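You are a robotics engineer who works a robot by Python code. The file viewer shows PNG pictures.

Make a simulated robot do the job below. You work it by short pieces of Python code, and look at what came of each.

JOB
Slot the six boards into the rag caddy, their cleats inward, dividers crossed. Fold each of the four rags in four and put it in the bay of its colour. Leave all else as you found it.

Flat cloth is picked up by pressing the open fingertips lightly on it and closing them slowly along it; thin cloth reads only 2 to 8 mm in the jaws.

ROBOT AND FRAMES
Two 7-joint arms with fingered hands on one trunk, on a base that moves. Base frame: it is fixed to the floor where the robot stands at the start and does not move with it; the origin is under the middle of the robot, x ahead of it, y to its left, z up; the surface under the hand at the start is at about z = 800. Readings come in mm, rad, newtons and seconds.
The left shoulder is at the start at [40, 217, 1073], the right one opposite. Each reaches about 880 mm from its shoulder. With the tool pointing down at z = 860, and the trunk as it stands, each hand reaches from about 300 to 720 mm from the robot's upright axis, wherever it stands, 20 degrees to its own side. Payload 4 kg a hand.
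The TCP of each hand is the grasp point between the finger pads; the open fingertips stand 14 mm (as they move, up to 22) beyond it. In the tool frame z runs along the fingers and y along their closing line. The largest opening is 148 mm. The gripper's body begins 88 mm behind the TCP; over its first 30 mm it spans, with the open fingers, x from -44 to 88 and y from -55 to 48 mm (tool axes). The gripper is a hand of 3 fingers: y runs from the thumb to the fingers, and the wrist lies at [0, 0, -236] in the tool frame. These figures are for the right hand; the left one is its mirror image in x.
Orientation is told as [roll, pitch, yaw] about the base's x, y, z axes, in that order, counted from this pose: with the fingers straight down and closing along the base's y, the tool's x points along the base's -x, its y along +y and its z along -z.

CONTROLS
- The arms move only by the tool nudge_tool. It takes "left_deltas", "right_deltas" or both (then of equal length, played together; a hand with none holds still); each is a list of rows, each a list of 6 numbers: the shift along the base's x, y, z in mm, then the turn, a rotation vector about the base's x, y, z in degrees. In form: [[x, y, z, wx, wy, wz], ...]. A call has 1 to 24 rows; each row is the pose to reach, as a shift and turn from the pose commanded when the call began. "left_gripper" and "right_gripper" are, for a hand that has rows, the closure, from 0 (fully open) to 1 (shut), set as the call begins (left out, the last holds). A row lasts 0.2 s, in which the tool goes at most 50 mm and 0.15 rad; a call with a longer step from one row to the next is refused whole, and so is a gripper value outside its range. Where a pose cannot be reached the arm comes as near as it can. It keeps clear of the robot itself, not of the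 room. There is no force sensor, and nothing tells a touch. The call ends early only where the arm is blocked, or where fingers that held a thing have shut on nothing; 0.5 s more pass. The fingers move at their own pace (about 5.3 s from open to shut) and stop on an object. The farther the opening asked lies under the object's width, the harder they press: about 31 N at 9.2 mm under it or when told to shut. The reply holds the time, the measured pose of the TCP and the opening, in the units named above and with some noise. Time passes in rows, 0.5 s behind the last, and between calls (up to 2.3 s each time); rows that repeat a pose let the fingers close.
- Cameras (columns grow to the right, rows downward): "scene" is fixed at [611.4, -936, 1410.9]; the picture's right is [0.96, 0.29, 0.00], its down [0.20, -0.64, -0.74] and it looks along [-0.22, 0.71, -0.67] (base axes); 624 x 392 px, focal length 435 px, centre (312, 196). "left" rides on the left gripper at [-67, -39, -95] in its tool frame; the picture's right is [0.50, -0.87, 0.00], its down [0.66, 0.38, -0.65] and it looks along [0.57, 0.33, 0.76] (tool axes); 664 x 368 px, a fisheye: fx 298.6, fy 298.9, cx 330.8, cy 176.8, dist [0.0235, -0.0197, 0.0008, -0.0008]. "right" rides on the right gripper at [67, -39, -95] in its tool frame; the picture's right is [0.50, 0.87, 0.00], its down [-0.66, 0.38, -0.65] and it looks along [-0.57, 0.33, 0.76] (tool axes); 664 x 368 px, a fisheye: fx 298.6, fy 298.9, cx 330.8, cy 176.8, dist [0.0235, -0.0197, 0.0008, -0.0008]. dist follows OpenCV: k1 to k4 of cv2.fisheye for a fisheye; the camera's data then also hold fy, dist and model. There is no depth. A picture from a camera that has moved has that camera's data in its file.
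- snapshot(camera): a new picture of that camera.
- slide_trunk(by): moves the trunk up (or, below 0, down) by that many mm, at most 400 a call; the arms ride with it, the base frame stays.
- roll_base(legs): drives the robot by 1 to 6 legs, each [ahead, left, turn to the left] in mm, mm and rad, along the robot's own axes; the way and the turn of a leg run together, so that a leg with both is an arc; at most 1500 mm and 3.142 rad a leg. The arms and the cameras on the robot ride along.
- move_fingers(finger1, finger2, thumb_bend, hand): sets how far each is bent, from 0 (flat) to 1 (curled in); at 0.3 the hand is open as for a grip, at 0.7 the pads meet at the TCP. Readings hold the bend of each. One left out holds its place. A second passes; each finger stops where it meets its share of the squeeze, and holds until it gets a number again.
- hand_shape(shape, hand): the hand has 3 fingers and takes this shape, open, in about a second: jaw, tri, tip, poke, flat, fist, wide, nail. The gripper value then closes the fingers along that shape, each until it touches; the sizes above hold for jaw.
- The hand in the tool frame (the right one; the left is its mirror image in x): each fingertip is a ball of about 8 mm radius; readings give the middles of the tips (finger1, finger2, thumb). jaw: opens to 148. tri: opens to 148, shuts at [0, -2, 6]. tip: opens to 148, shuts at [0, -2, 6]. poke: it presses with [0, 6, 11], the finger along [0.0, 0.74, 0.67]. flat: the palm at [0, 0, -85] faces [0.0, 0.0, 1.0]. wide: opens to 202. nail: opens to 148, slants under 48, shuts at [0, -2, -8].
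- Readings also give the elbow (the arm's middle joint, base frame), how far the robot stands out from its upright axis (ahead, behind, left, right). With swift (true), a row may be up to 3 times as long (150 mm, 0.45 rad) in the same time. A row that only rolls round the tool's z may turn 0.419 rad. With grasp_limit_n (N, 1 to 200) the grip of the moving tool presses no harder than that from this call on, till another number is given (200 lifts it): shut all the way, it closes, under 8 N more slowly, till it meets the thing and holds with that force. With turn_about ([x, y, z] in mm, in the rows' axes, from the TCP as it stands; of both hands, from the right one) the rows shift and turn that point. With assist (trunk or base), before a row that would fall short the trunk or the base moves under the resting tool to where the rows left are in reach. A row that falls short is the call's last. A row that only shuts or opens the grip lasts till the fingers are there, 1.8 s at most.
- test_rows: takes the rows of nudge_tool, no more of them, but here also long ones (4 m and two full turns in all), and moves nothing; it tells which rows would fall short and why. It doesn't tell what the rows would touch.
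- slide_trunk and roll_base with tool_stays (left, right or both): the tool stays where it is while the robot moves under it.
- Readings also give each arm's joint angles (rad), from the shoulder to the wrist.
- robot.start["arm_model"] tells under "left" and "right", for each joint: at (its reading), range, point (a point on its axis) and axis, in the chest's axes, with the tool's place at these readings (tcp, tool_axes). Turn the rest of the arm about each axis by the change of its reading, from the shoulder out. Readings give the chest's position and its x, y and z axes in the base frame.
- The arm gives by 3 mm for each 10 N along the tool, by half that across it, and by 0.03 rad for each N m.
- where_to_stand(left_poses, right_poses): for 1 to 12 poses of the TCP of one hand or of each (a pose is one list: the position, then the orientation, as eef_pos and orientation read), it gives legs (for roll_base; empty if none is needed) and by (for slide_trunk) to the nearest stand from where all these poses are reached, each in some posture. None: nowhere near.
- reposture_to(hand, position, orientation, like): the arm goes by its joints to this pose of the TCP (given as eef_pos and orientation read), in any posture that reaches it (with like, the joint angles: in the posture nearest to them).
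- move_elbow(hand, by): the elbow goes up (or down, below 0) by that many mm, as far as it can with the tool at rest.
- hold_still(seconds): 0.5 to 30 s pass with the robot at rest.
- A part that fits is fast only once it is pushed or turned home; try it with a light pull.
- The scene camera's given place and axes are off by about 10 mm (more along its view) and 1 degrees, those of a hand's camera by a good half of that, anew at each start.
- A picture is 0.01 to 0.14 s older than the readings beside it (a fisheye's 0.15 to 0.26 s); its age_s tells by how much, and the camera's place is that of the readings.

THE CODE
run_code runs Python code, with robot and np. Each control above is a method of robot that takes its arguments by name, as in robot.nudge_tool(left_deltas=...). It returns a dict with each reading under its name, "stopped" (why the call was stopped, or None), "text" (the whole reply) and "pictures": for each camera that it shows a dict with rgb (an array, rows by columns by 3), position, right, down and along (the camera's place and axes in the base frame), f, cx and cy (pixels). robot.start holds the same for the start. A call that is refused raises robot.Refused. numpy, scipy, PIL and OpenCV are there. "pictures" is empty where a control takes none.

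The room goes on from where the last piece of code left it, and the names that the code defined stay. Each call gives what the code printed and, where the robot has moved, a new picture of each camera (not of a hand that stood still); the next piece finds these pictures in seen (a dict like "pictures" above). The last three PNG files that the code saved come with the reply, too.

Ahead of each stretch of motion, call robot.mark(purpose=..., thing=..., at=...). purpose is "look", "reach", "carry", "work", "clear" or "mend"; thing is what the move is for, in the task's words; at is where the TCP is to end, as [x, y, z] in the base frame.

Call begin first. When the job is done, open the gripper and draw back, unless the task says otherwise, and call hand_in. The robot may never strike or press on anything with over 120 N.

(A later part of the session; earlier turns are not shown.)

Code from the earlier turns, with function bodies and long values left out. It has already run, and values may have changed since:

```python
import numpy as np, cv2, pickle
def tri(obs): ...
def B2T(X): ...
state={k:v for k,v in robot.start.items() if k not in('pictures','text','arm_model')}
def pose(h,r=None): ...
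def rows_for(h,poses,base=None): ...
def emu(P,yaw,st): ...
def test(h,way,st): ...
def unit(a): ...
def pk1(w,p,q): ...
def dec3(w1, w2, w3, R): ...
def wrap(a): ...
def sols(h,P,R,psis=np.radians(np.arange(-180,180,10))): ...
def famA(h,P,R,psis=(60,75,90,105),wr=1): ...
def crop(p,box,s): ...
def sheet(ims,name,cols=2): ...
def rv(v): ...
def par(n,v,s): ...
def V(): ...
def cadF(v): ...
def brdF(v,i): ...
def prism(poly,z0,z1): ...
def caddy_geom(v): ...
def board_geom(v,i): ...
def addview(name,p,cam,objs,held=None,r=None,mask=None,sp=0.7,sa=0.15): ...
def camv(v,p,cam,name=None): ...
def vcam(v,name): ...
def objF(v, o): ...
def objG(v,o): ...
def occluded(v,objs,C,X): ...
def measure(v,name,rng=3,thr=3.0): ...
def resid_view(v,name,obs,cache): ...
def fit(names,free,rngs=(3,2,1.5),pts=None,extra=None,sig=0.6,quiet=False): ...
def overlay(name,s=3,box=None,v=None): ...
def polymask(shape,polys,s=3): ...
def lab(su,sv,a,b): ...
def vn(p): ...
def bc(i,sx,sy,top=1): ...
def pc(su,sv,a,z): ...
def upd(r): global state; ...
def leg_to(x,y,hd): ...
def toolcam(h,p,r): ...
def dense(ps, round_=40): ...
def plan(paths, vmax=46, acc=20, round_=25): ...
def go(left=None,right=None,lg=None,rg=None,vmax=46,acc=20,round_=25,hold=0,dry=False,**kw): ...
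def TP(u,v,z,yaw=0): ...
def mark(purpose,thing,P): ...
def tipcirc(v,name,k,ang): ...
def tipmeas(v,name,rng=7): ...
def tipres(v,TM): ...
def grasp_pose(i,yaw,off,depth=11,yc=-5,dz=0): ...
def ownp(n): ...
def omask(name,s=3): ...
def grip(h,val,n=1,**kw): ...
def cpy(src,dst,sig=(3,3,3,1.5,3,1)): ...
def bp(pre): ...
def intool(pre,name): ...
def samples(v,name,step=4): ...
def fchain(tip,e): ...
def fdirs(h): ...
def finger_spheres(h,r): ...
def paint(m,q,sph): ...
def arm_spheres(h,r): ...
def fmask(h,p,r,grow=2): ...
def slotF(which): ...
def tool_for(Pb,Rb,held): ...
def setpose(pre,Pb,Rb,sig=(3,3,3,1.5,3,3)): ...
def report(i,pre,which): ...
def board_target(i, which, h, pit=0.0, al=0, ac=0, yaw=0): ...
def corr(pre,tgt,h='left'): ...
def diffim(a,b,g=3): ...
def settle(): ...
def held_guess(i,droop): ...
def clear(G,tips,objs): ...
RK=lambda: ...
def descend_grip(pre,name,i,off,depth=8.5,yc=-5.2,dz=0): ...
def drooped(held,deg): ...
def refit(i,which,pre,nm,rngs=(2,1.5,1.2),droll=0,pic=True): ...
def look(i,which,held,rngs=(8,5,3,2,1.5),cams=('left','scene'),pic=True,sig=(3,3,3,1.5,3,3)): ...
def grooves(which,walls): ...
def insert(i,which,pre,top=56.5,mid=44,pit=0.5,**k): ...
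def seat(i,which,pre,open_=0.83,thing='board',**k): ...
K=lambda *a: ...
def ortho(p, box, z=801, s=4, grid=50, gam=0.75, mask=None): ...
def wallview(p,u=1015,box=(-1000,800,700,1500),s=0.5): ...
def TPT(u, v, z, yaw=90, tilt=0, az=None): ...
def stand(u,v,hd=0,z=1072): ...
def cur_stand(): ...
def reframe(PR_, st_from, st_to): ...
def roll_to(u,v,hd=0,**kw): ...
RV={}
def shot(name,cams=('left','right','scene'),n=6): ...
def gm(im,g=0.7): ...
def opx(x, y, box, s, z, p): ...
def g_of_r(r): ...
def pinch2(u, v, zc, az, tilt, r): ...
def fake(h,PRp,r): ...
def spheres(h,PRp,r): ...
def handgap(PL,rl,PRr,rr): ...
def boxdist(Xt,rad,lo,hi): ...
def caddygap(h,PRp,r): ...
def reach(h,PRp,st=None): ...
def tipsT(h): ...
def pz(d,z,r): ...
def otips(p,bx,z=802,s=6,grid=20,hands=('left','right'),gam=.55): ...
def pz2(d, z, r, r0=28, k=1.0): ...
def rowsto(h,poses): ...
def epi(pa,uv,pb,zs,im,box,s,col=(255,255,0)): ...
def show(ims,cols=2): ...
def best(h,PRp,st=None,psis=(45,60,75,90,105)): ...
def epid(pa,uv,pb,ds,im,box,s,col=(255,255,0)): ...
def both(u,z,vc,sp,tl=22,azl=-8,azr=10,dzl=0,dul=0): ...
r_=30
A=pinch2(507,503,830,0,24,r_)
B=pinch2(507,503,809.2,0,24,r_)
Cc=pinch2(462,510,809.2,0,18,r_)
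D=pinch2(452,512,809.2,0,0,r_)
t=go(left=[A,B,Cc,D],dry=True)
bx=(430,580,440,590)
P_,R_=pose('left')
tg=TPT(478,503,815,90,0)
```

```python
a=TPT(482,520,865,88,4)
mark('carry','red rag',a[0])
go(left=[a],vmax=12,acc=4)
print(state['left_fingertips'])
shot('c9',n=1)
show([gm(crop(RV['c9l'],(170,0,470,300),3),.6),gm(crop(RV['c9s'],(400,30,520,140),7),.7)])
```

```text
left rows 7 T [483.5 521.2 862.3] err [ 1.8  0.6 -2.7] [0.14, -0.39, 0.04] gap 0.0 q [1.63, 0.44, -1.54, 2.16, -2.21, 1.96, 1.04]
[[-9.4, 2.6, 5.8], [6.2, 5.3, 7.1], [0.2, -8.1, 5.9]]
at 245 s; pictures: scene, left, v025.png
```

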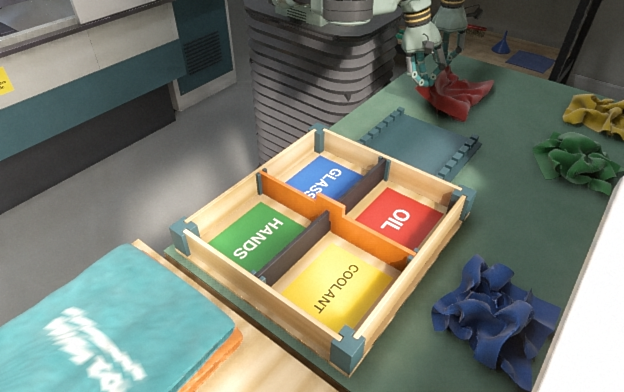

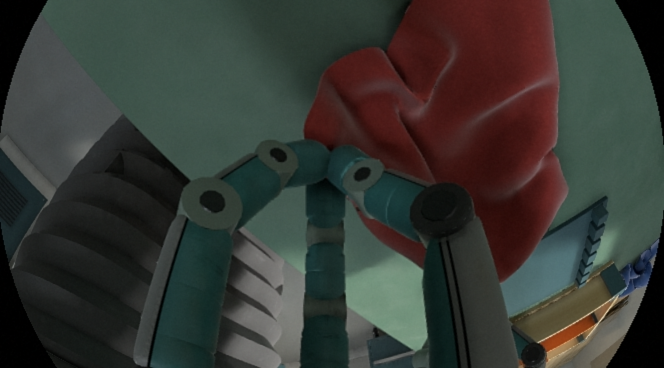

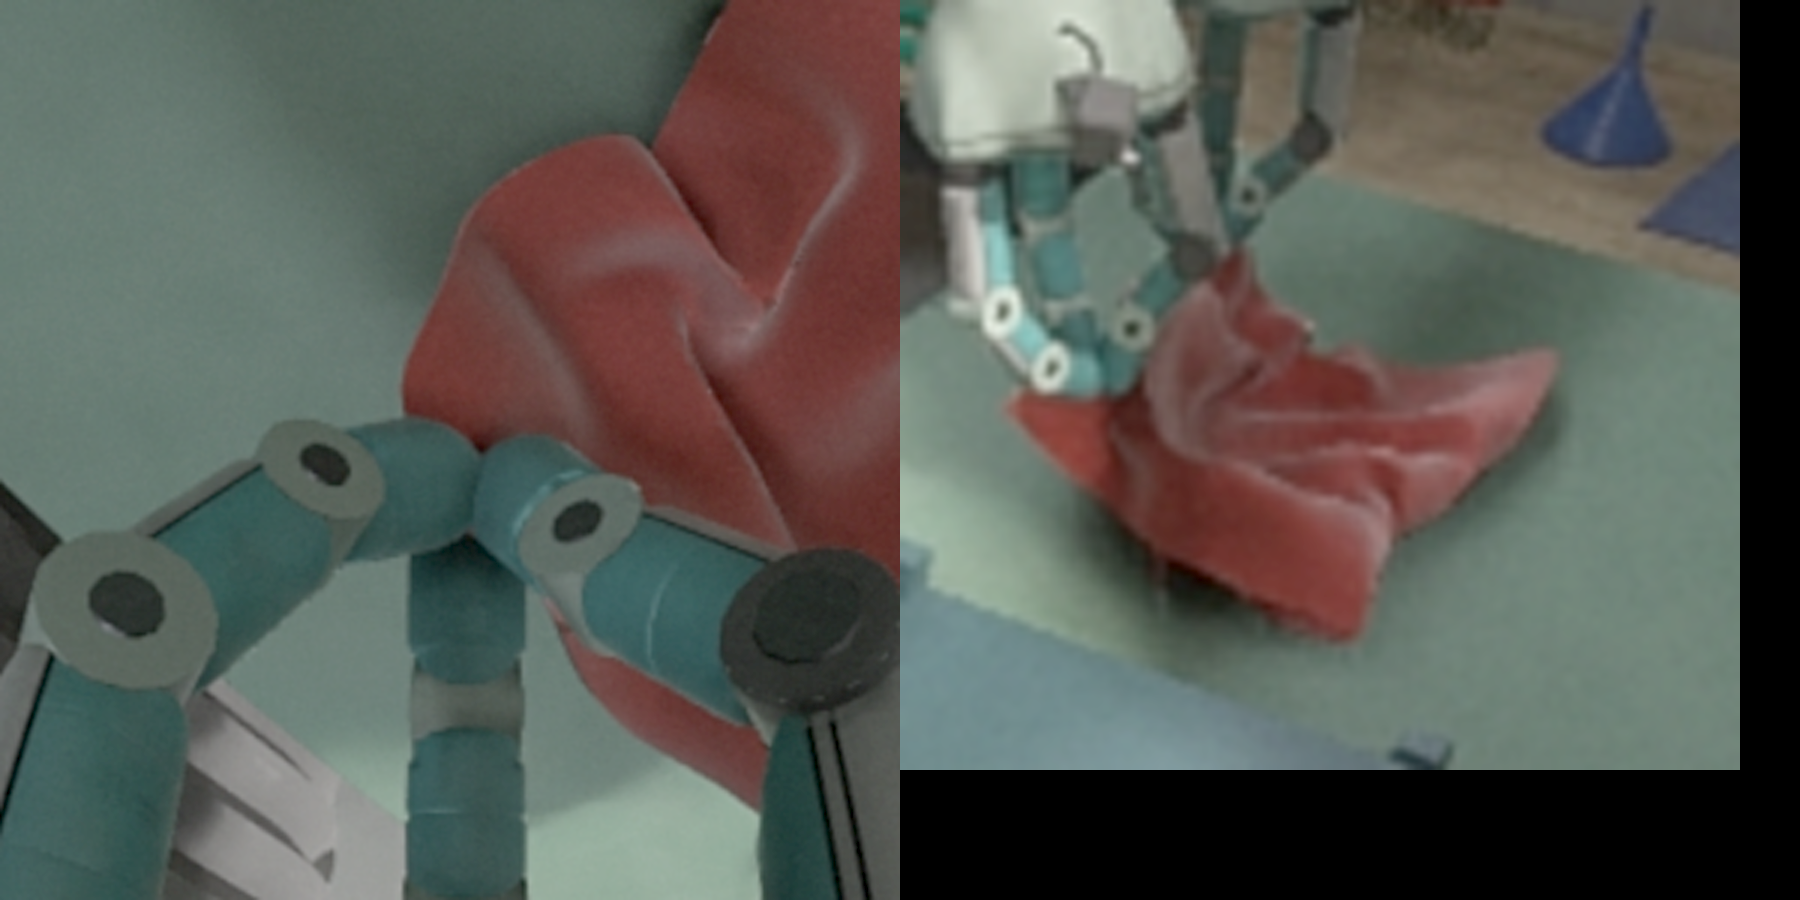

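```python
Lw=[TPT(490,535,960,88,6),TPT(490,540,1075,86,10)]; Rw=[TPT(500,352,965,100,16),TPT(490,355,1075,98,15)]
t=go(left=Lw,right=Rw,dry=True)
if 'every row' in t:
    mark('carry','red rag',Lw[-1][0])
    go(left=Lw,right=Rw,vmax=26,acc=6)
    settle(); print(state['left_fingertips'],state['right_fingertips'])
    shot('d1',n=1)
    show([gm(crop(RV['d1l'],(150,0,550,368),2),.6),gm(crop(RV['d1r'],(100,0,500,368),2),.6),gm(crop(RV['d1s'],(380,0,560,140),5),.7)])
```

```text
7 rows; every row is in reach
left fingertips at the last pose, as now bent (base frame): [[661.0, 324.0, 1069.0], [651.0, 310.0, 1068.0], [666.0, 311.0, 1071.0]]
right fingertips at the last pose, as now bent (base frame): [[585.0, 138.0, 1074.0], [586.0, 154.0, 1072.0], [595.0, 142.0, 1075.0]]
left rows 12 T [ 489.8  539.5 1075.7] err [-0.3 -0.4  0.7] [-0.12, 0.15, 0.15] gap 0.0 q [2.08, 0.48, -1.38, 1.96, -1.92, 2.17, 0.72]
right rows 12 T [ 489.5  355.6 1075.3] err [-0.2  0.7  0.3] [-0.03, -0.12, 0.24] gap 14.9 q [2.2, 0.55, -1.52, 2.06, -1.81, 1.95, 0.76]
[[-9.4, 2.6, 5.8], [6.2, 5.3, 7.1], [0.2, -8.1, 5.9]] [[5.5, 1.2, 2.1], [-9.0, 4.3, 2.0], [-0.3, -7.8, 2.1]]
at 250 s; pictures: scene, right, left, v026.png
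```

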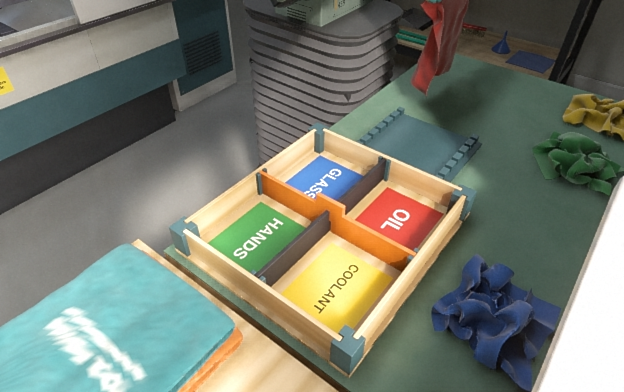

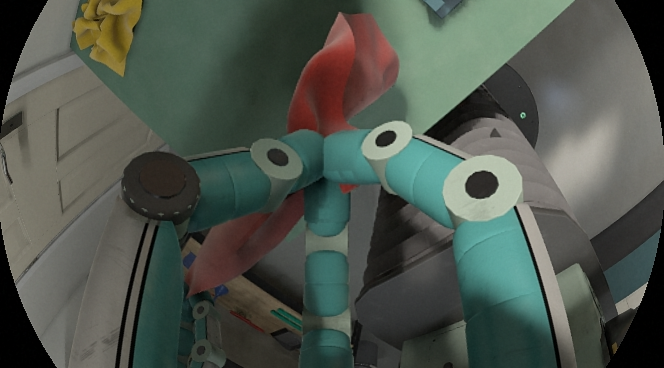

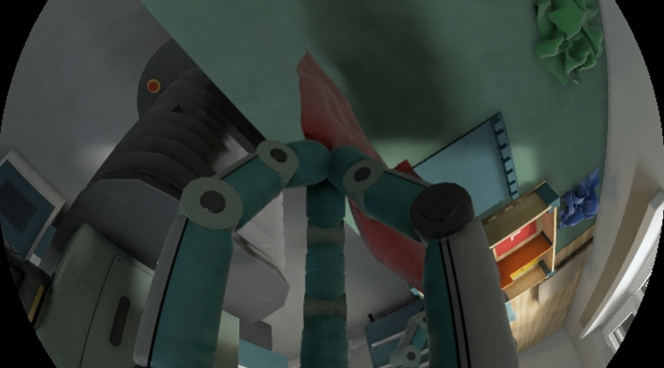

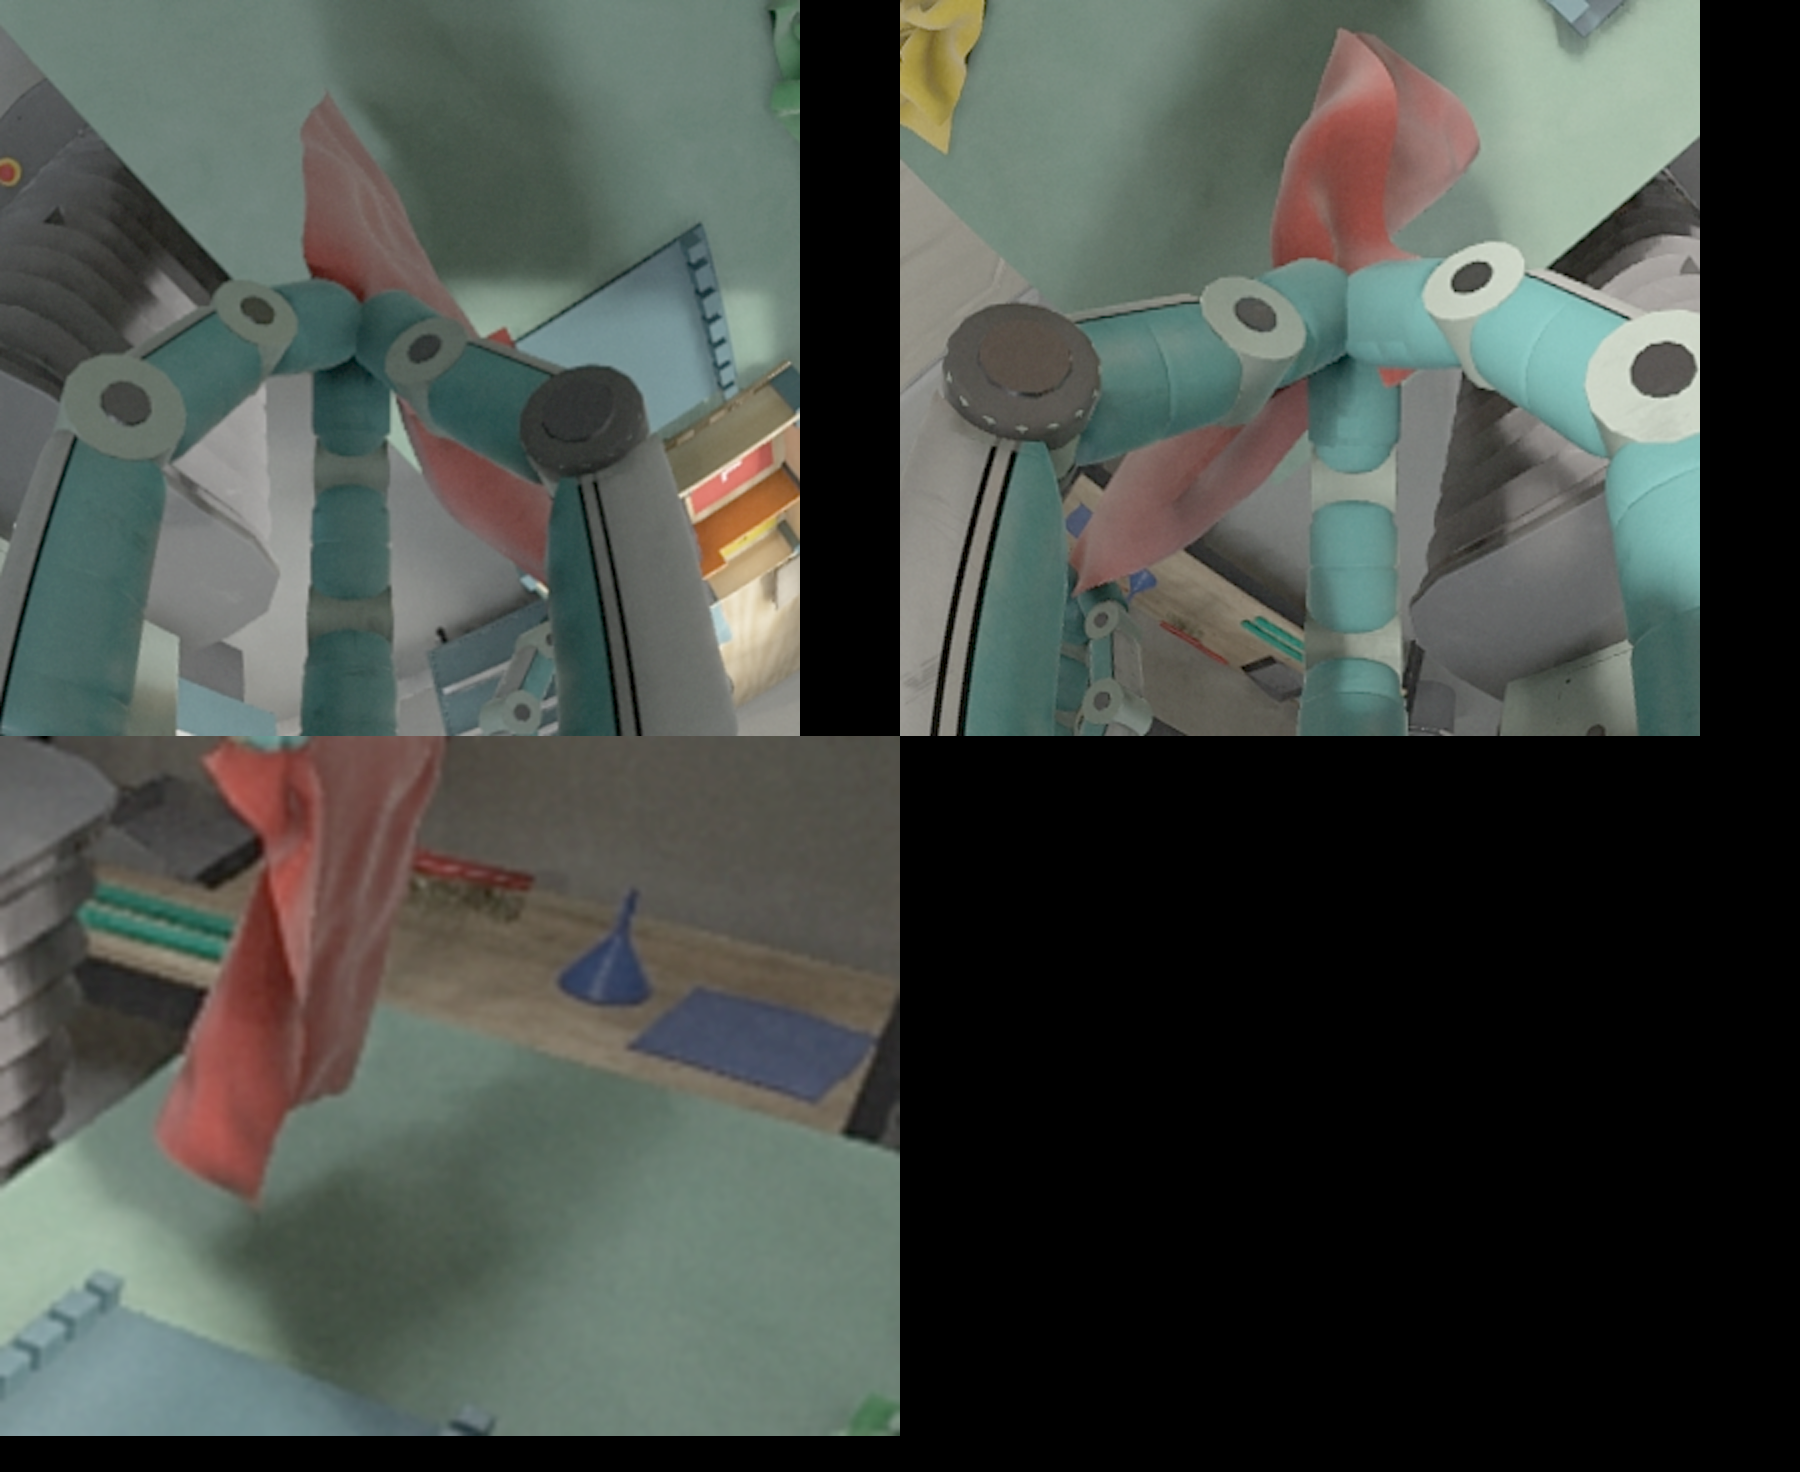

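```python
bx=(420,560,320,580)
show([otips(RV['d1l'],bx,z=1055,s=3.5),otips(RV['d1r'],bx,z=1055,s=3.5),otips(RV['d1l'],bx,z=1035,s=3.5),otips(RV['d1r'],bx,z=1035,s=3.5)])
X,e=tri([(RV['d1s'],np.array([380+258/5-.5,(1207-736)/5-.5])),(RV['d1r'],np.array([100+(1360-900)/2,34/2]))]); print('C4',B2T(X),e)
X,e=tri([(RV['d1s'],np.array([380+258/5-.5,(1207-736)/5-.5])),(RV['d1l'],np.array([150+506/2,328/2]))]); print('C4',B2T(X),e)
X,e=tri([(RV['d1s'],np.array([380+350/5-.5,(1092-736)/5-.5])),(RV['d1l'],np.array([150+327/2,90/2]))]); print('C3',B2T(X),e)
X,e=tri([(RV['d1s'],np.array([380+155/5-.5,(1145-736)/5-.5])),(RV['d1r'],np.array([100+(1478-900)/2,140/2]))]); print('flute',B2T(X),e)
```

```text
C4 [545.6 352.1 849.5] [5.4, 13.2]
C4 [527.7 340.7 850.1] [3.1, 5.8]
C3 [506.4 535.1 827.8] [1.5, 3.6]
flute [471.9 356.  856.4] [1.7, 4.5]
at 250 s; pictures: v027.png
```

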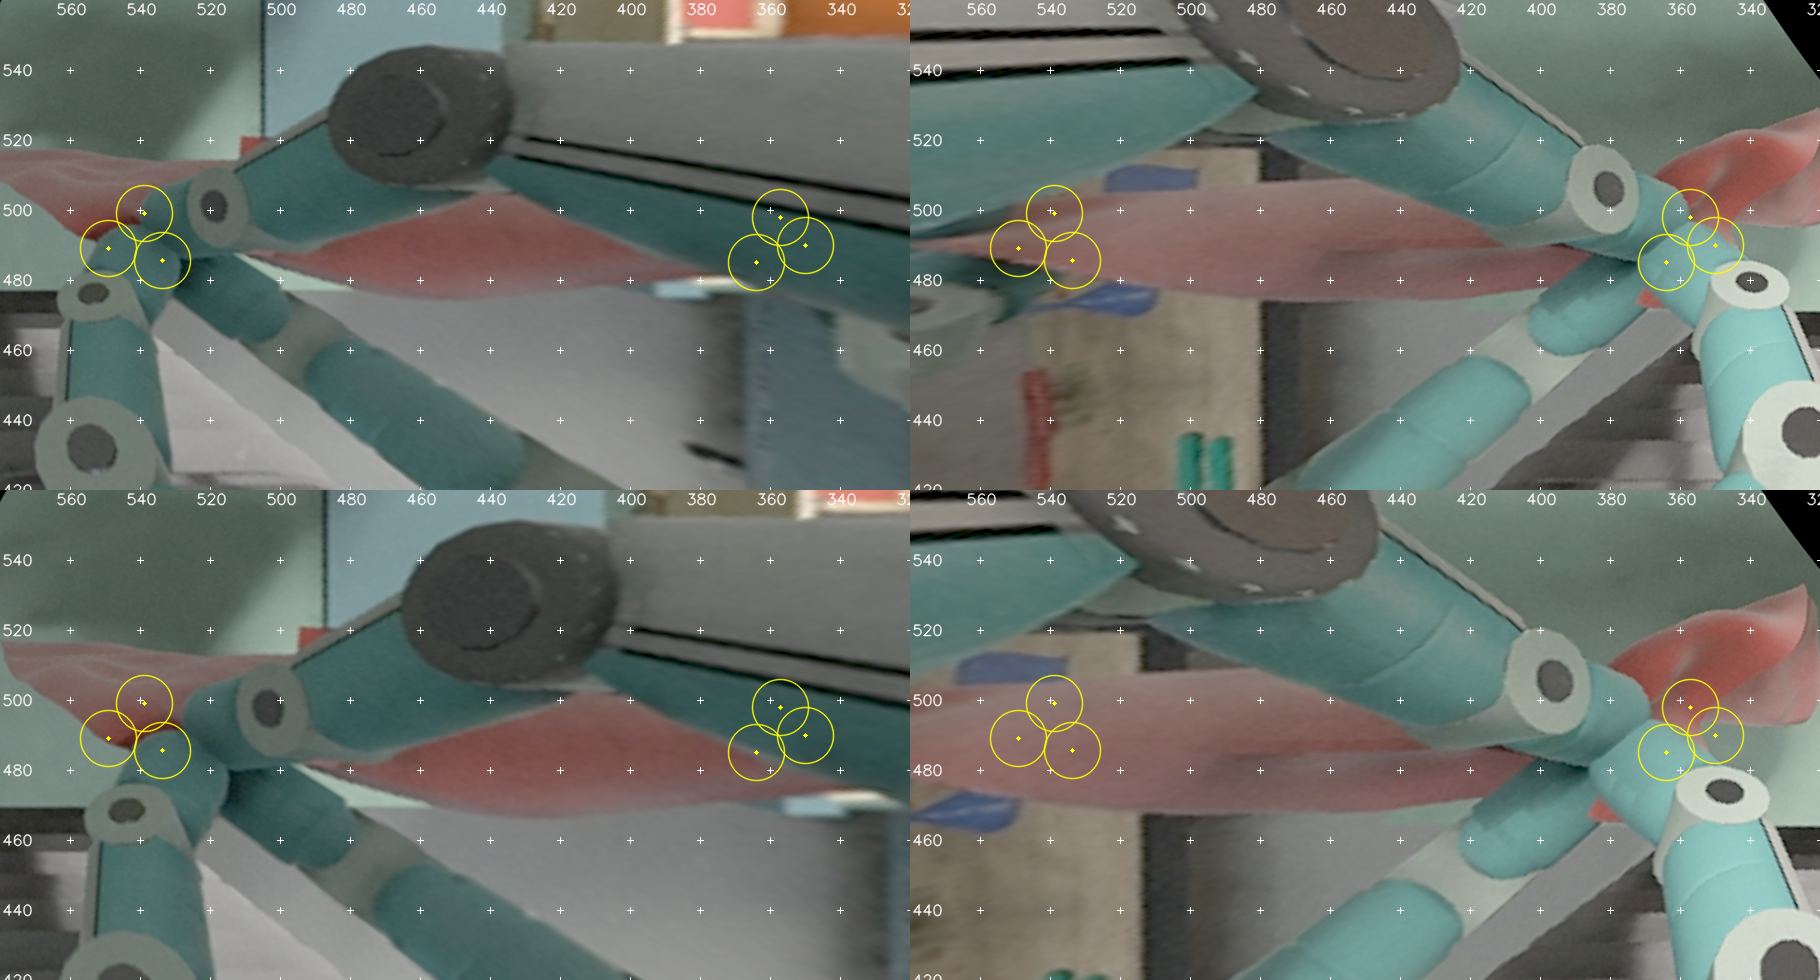

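```python
def two(u,z,sp=192,dz=22,du=0,vc=448,tl=10,tr=18):
    return TPT(u+du,vc+sp/2,z+dz,86,tl),TPT(u,vc-sp/2,z,98,tr)
W_=[two(488,1045),two(510,1020),two(595,1003),two(722,915)]
t=go(left=[w_[0] for w_ in W_],right=[w_[1] for w_ in W_],dry=True)
if 'every row' in t:
    mark('work','red rag',W_[-1][0][0])
    go(left=[w_[0] for w_ in W_],right=[w_[1] for w_ in W_],vmax=22,acc=6,round_=12)
    settle(); print(state['left_fingertips'],state['right_fingertips'])
    shot('d2',n=2)
    bx=(500,790,290,620)
    show([ortho(RV['d2l'],bx,s=2.8,gam=.6),ortho(RV['d2r'],bx,s=2.8,gam=.6),gm(crop(RV['d2s'],(410,20,560,140),6),.7),ortho(RV['d2s'],bx,s=2.8,gam=.6)])
```

```text
9 rows; every row is in reach
left fingertips at the last pose, as now bent (base frame): [[878.0, 239.0, 932.0], [868.0, 227.0, 929.0], [882.0, 228.0, 933.0]]
right fingertips at the last pose, as now bent (base frame): [[799.0, 48.0, 914.0], [800.0, 63.0, 912.0], [809.0, 51.0, 916.0]]
left rows 17 T [721.5 543.6 936.5] err [-0.6 -0.1 -0.5] [-0.01, 0.23, 0.15] gap 0.0 q [1.79, 0.29, -1.64, 1.2, -2.08, 1.84, 0.25]
right rows 17 T [722.  352.7 915.1] err [0.3 0.7 0.1] [0.04, 0.18, -0.16] gap 14.9 q [1.81, 0.39, -1.74, 1.42, -2.06, 1.59, 0.44]
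[[-6.8, -2.2, 2.6], [6.2, 5.3, 7.1], [0.2, -8.1, 5.9]] [[5.5, 1.2, 2.1], [-9.0, 4.3, 2.0], [-0.3, -7.8, 2.1]]
at 257 s; pictures: scene, right, left, v028.png
```

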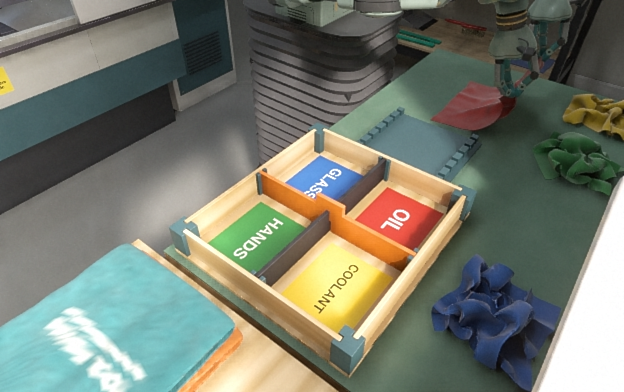

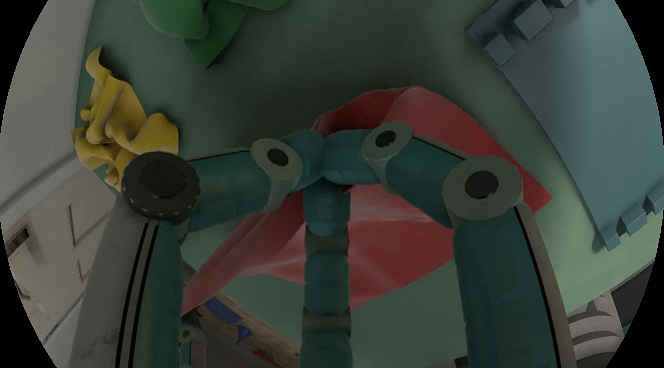

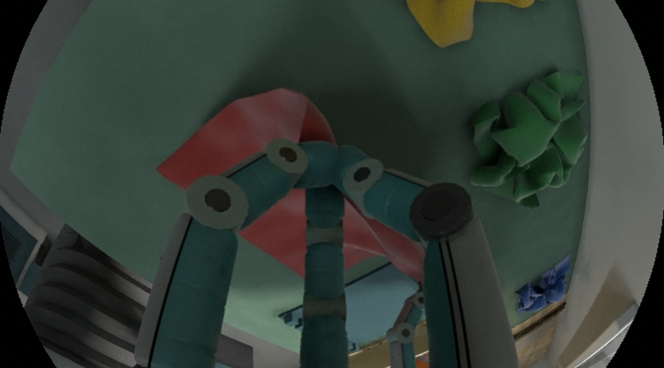

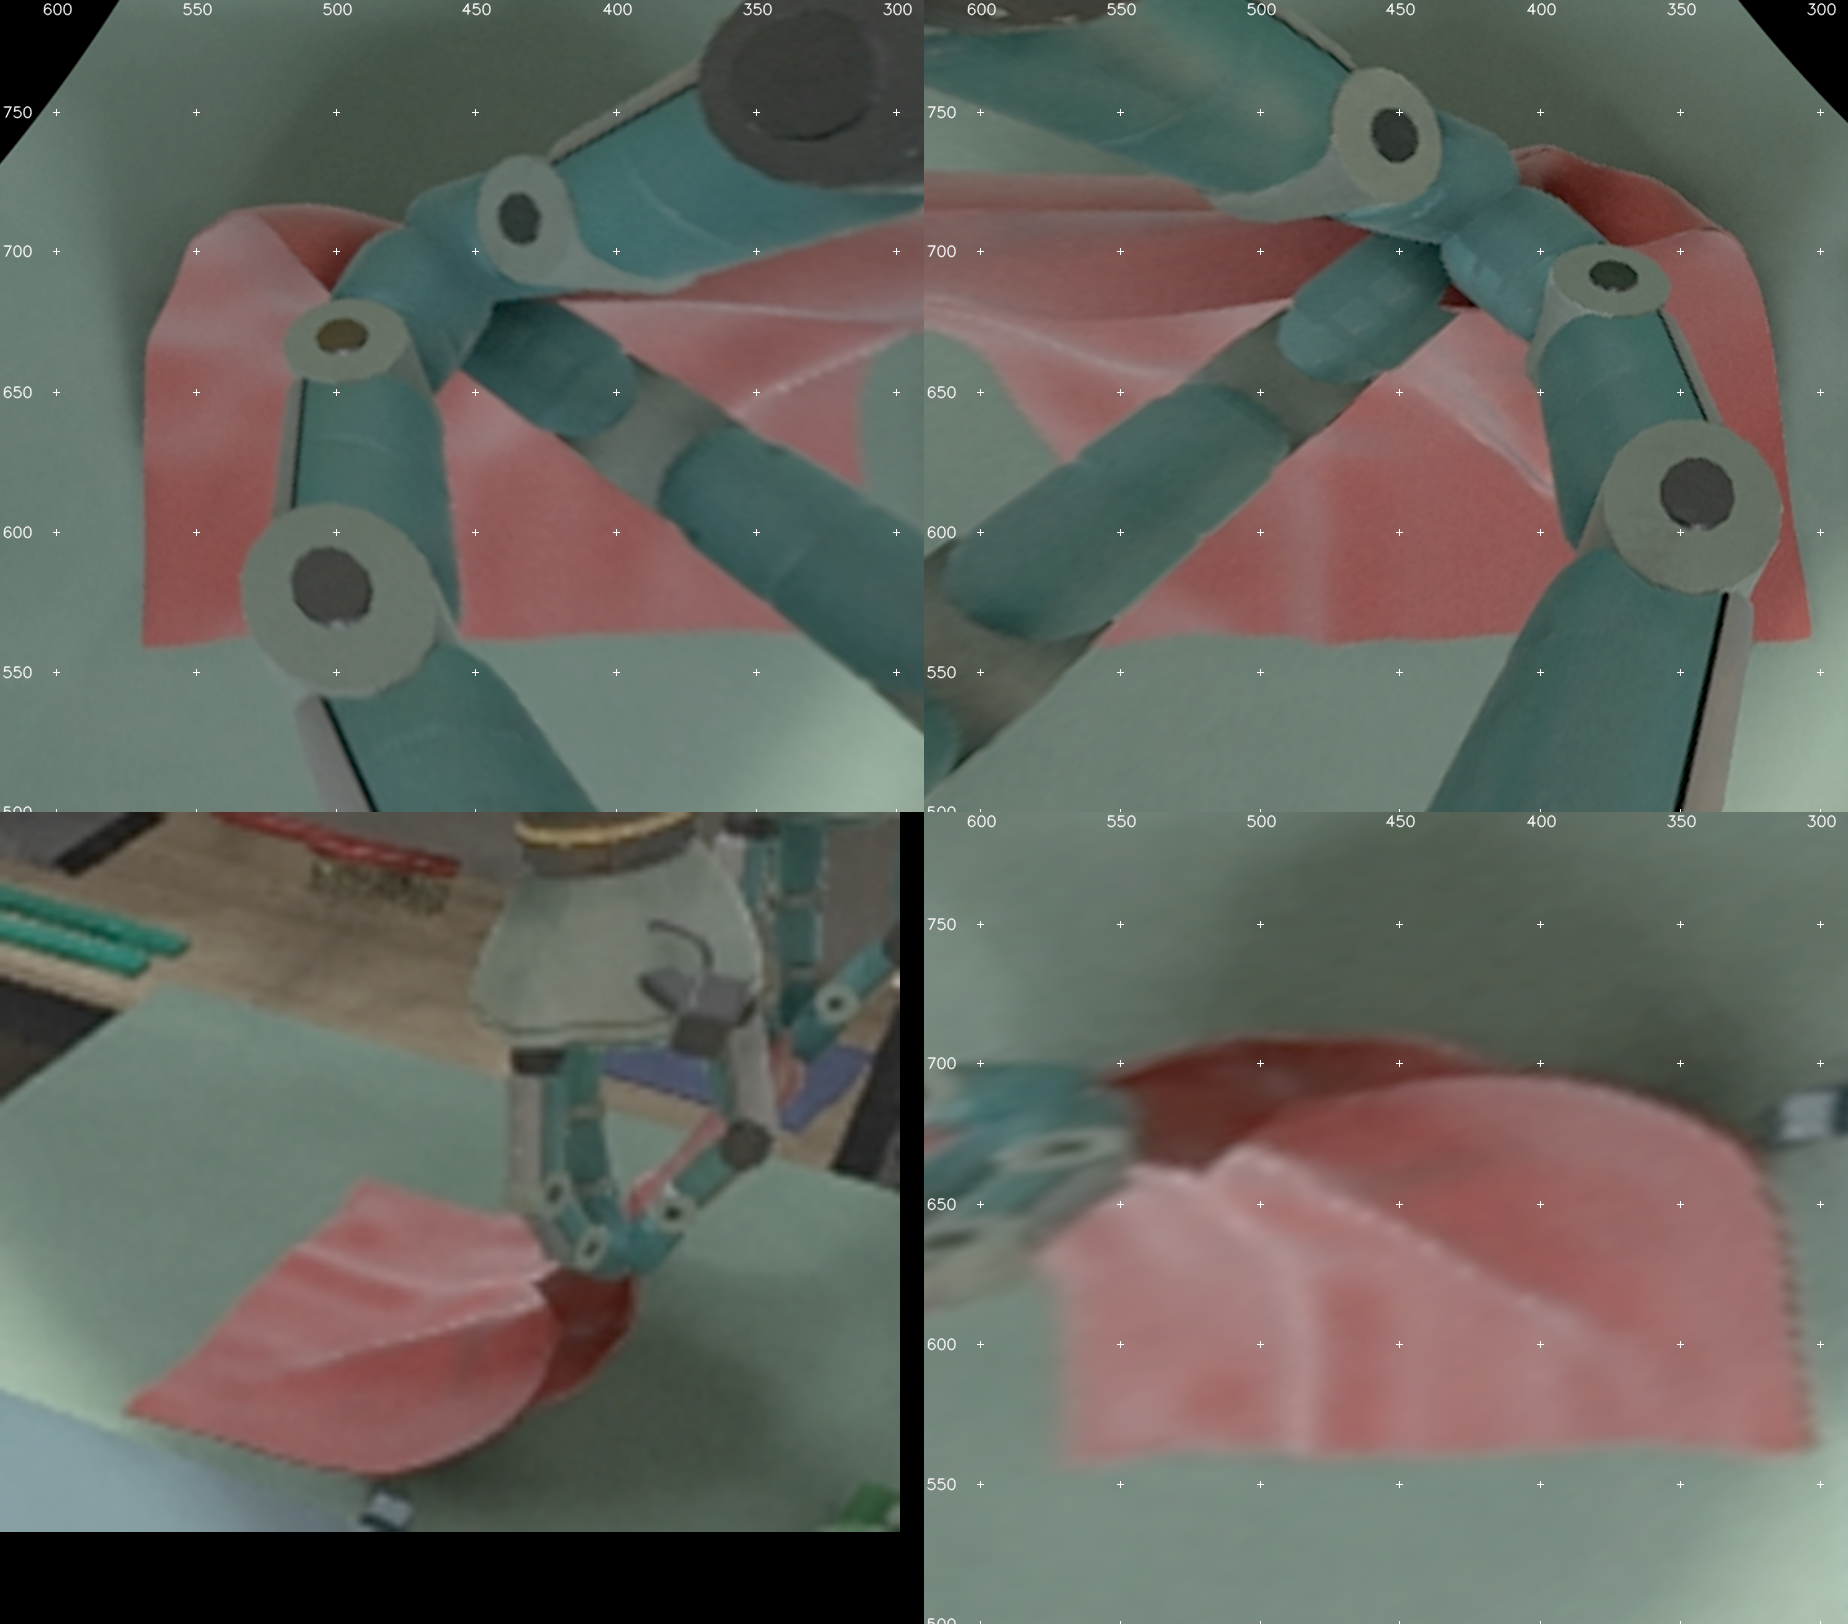

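```python
W_=[two(660,915,sp=190,dz=16,du=-6),two(605,868,sp=190,dz=8,du=-10),two(592,842,sp=190,dz=2,du=-10,tl=8,tr=22)]
t=go(left=[w_[0] for w_ in W_],right=[w_[1] for w_ in W_],dry=True)
if 'every row' in t:
    mark('work','red rag',W_[-1][0][0])
    go(left=[w_[0] for w_ in W_],right=[w_[1] for w_ in W_],vmax=20,acc=6,round_=20)
    settle(); print(state['left_fingertips'],state['right_fingertips'])
    shot('d3',n=2)
    bx=(500,740,290,620)
    show([otips(RV['d3l'],bx,s=2.8,grid=50),otips(RV['d3r'],bx,s=2.8,grid=50),gm(crop(RV['d3s'],(410,30,540,140),7),.7),ortho(RV['d3s'],bx,s=2.8,gam=.6)])
```

```text
6 rows; every row is in reach
left fingertips at the last pose, as now bent (base frame): [[751.0, 289.0, 842.0], [738.0, 279.0, 837.0], [753.0, 280.0, 840.0]]
right fingertips at the last pose, as now bent (base frame): [[679.0, 97.0, 841.0], [680.0, 112.0, 839.0], [689.0, 100.0, 843.0]]
left rows 12 T [582.6 543.  844.6] err [ 0.5 -0.2  0.6] [0.07, -0.25, -0.54] gap 0.0 q [1.62, 0.48, -1.6, 1.88, -2.26, 1.83, 0.75]
right rows 12 T [591.5 352.4 841.9] err [-0.7 -0.3 -0.1] [0.03, 0.11, -0.05] gap 14.9 q [1.73, 0.55, -1.81, 2.09, -2.38, 1.57, 1.0]
[[-6.8, -2.2, 2.6], [6.2, 5.3, 7.1], [0.2, -8.1, 5.9]] [[5.5, 1.2, 2.1], [-9.0, 4.3, 2.0], [-0.3, -7.8, 2.1]]
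at 260 s; pictures: scene, right, left, v029.png
```

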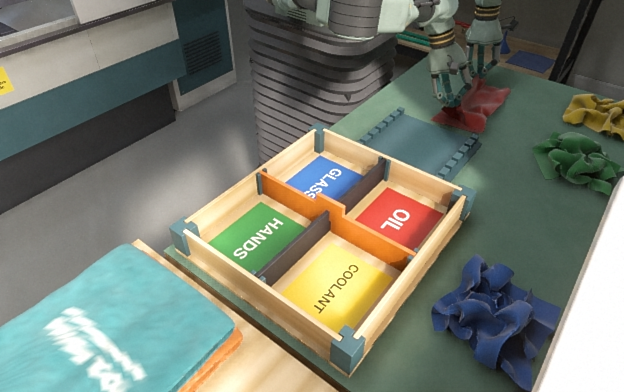

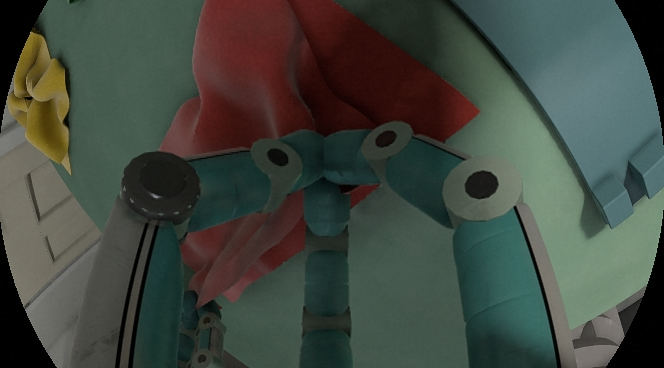

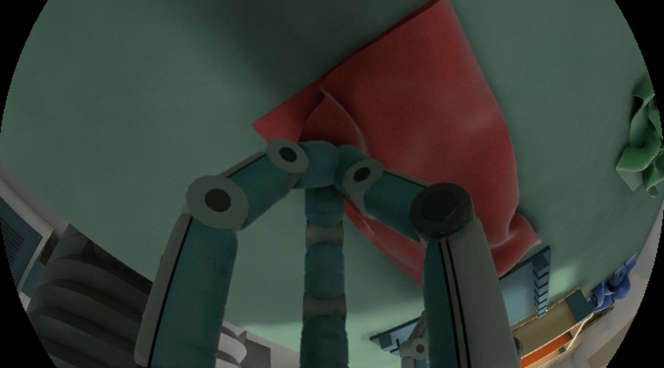

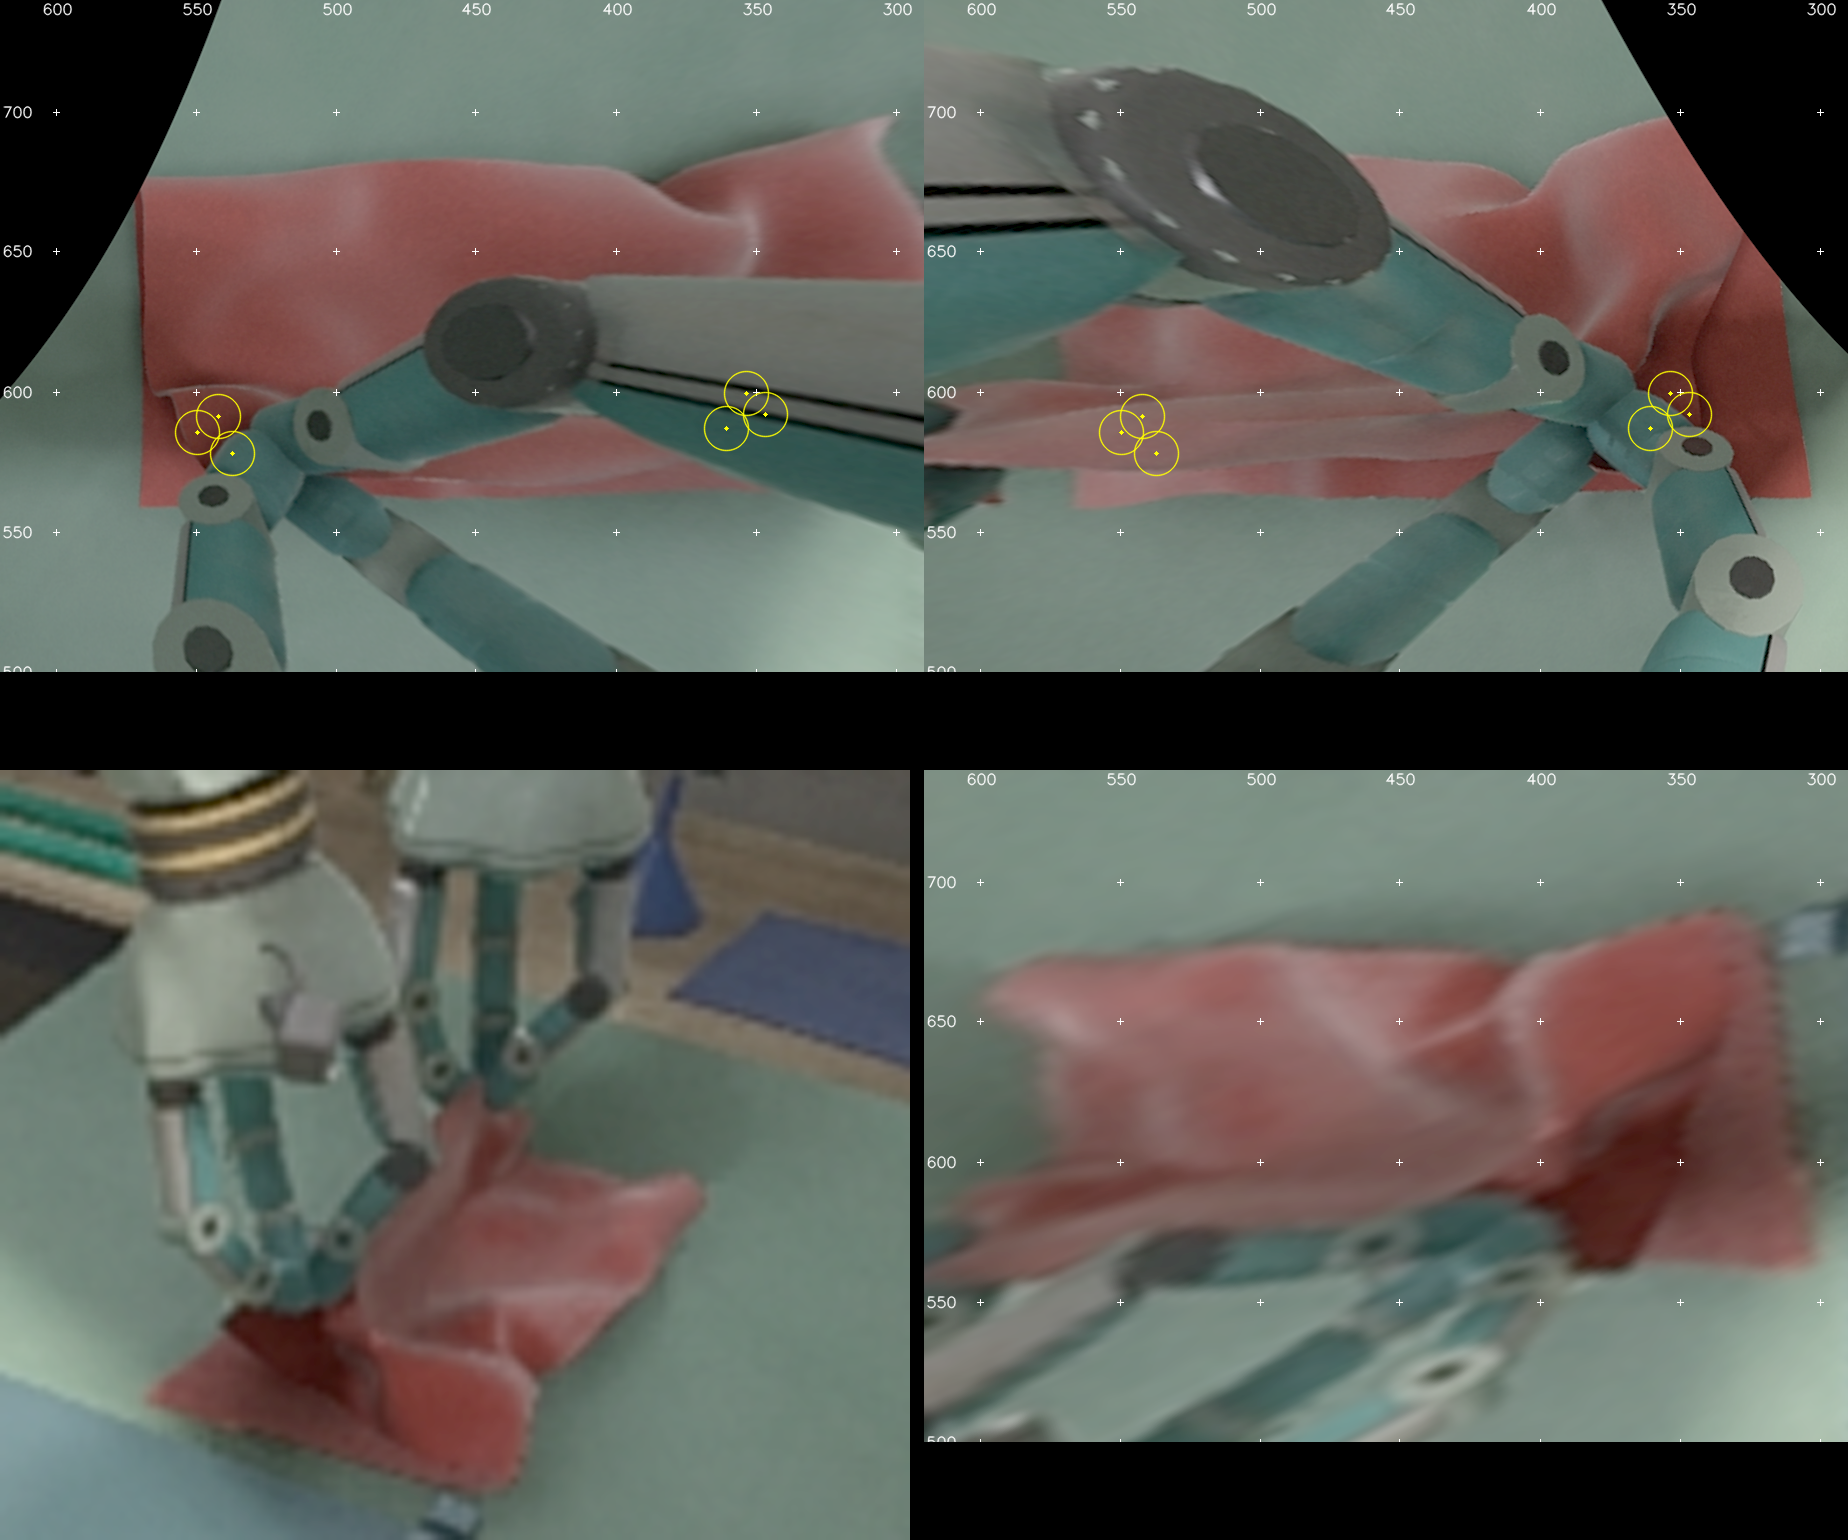

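```python
Lw=[TPT(568,542,832,86,6),TPT(563,541,821,86,4)]; Rw=[TPT(573,346,832,128,18,8),TPT(566,341,820,148,14,8)]
t=go(left=Lw,right=Rw,dry=True)
if 'every row' in t:
    mark('work','red rag',Lw[-1][0])
    go(left=Lw,right=Rw,vmax=30,acc=10,round_=8)
    settle(); print(state['left_fingertips'],state['right_fingertips'])
    shot('d4',n=2)
    bx=(500,740,290,620)
    show([otips(RV['d4l'],bx,s=2.8,grid=50),otips(RV['d4r'],bx,s=2.8,grid=50),gm(crop(RV['d4s'],(410,30,540,140),7),.7),ortho(RV['d4s'],bx,s=2.8,gam=.6)])
```

```text
8 rows; every row is in reach
left fingertips at the last pose, as now bent (base frame): [[732.0, 294.0, 818.0], [719.0, 285.0, 814.0], [734.0, 286.0, 816.0]]
right fingertips at the last pose, as now bent (base frame): [[656.0, 96.0, 820.0], [645.0, 107.0, 816.0], [660.0, 106.0, 819.0]]
left rows 12 T [563.3 539.5 822.5] err [-0.3 -1.5  1.5] [-0.44, -0.24, -0.08] gap 0.0 q [1.57, 0.48, -1.61, 1.9, -2.24, 1.83, 0.77]
right rows 12 T [566.9 343.1 821.1] err [1.6 1.6 1.1] [0.61, -0.54, -0.06] gap 14.6 q [1.81, 0.54, -1.96, 2.07, -2.18, 1.41, 0.16]
[[-6.8, -2.2, 2.6], [5.2, 6.5, 6.8], [0.2, -8.1, 5.9]] [[5.3, 0.8, 1.3], [-9.9, 2.9, 1.7], [-0.3, -7.8, 2.1]]
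at 264 s; pictures: scene, right, left, v030.png
```

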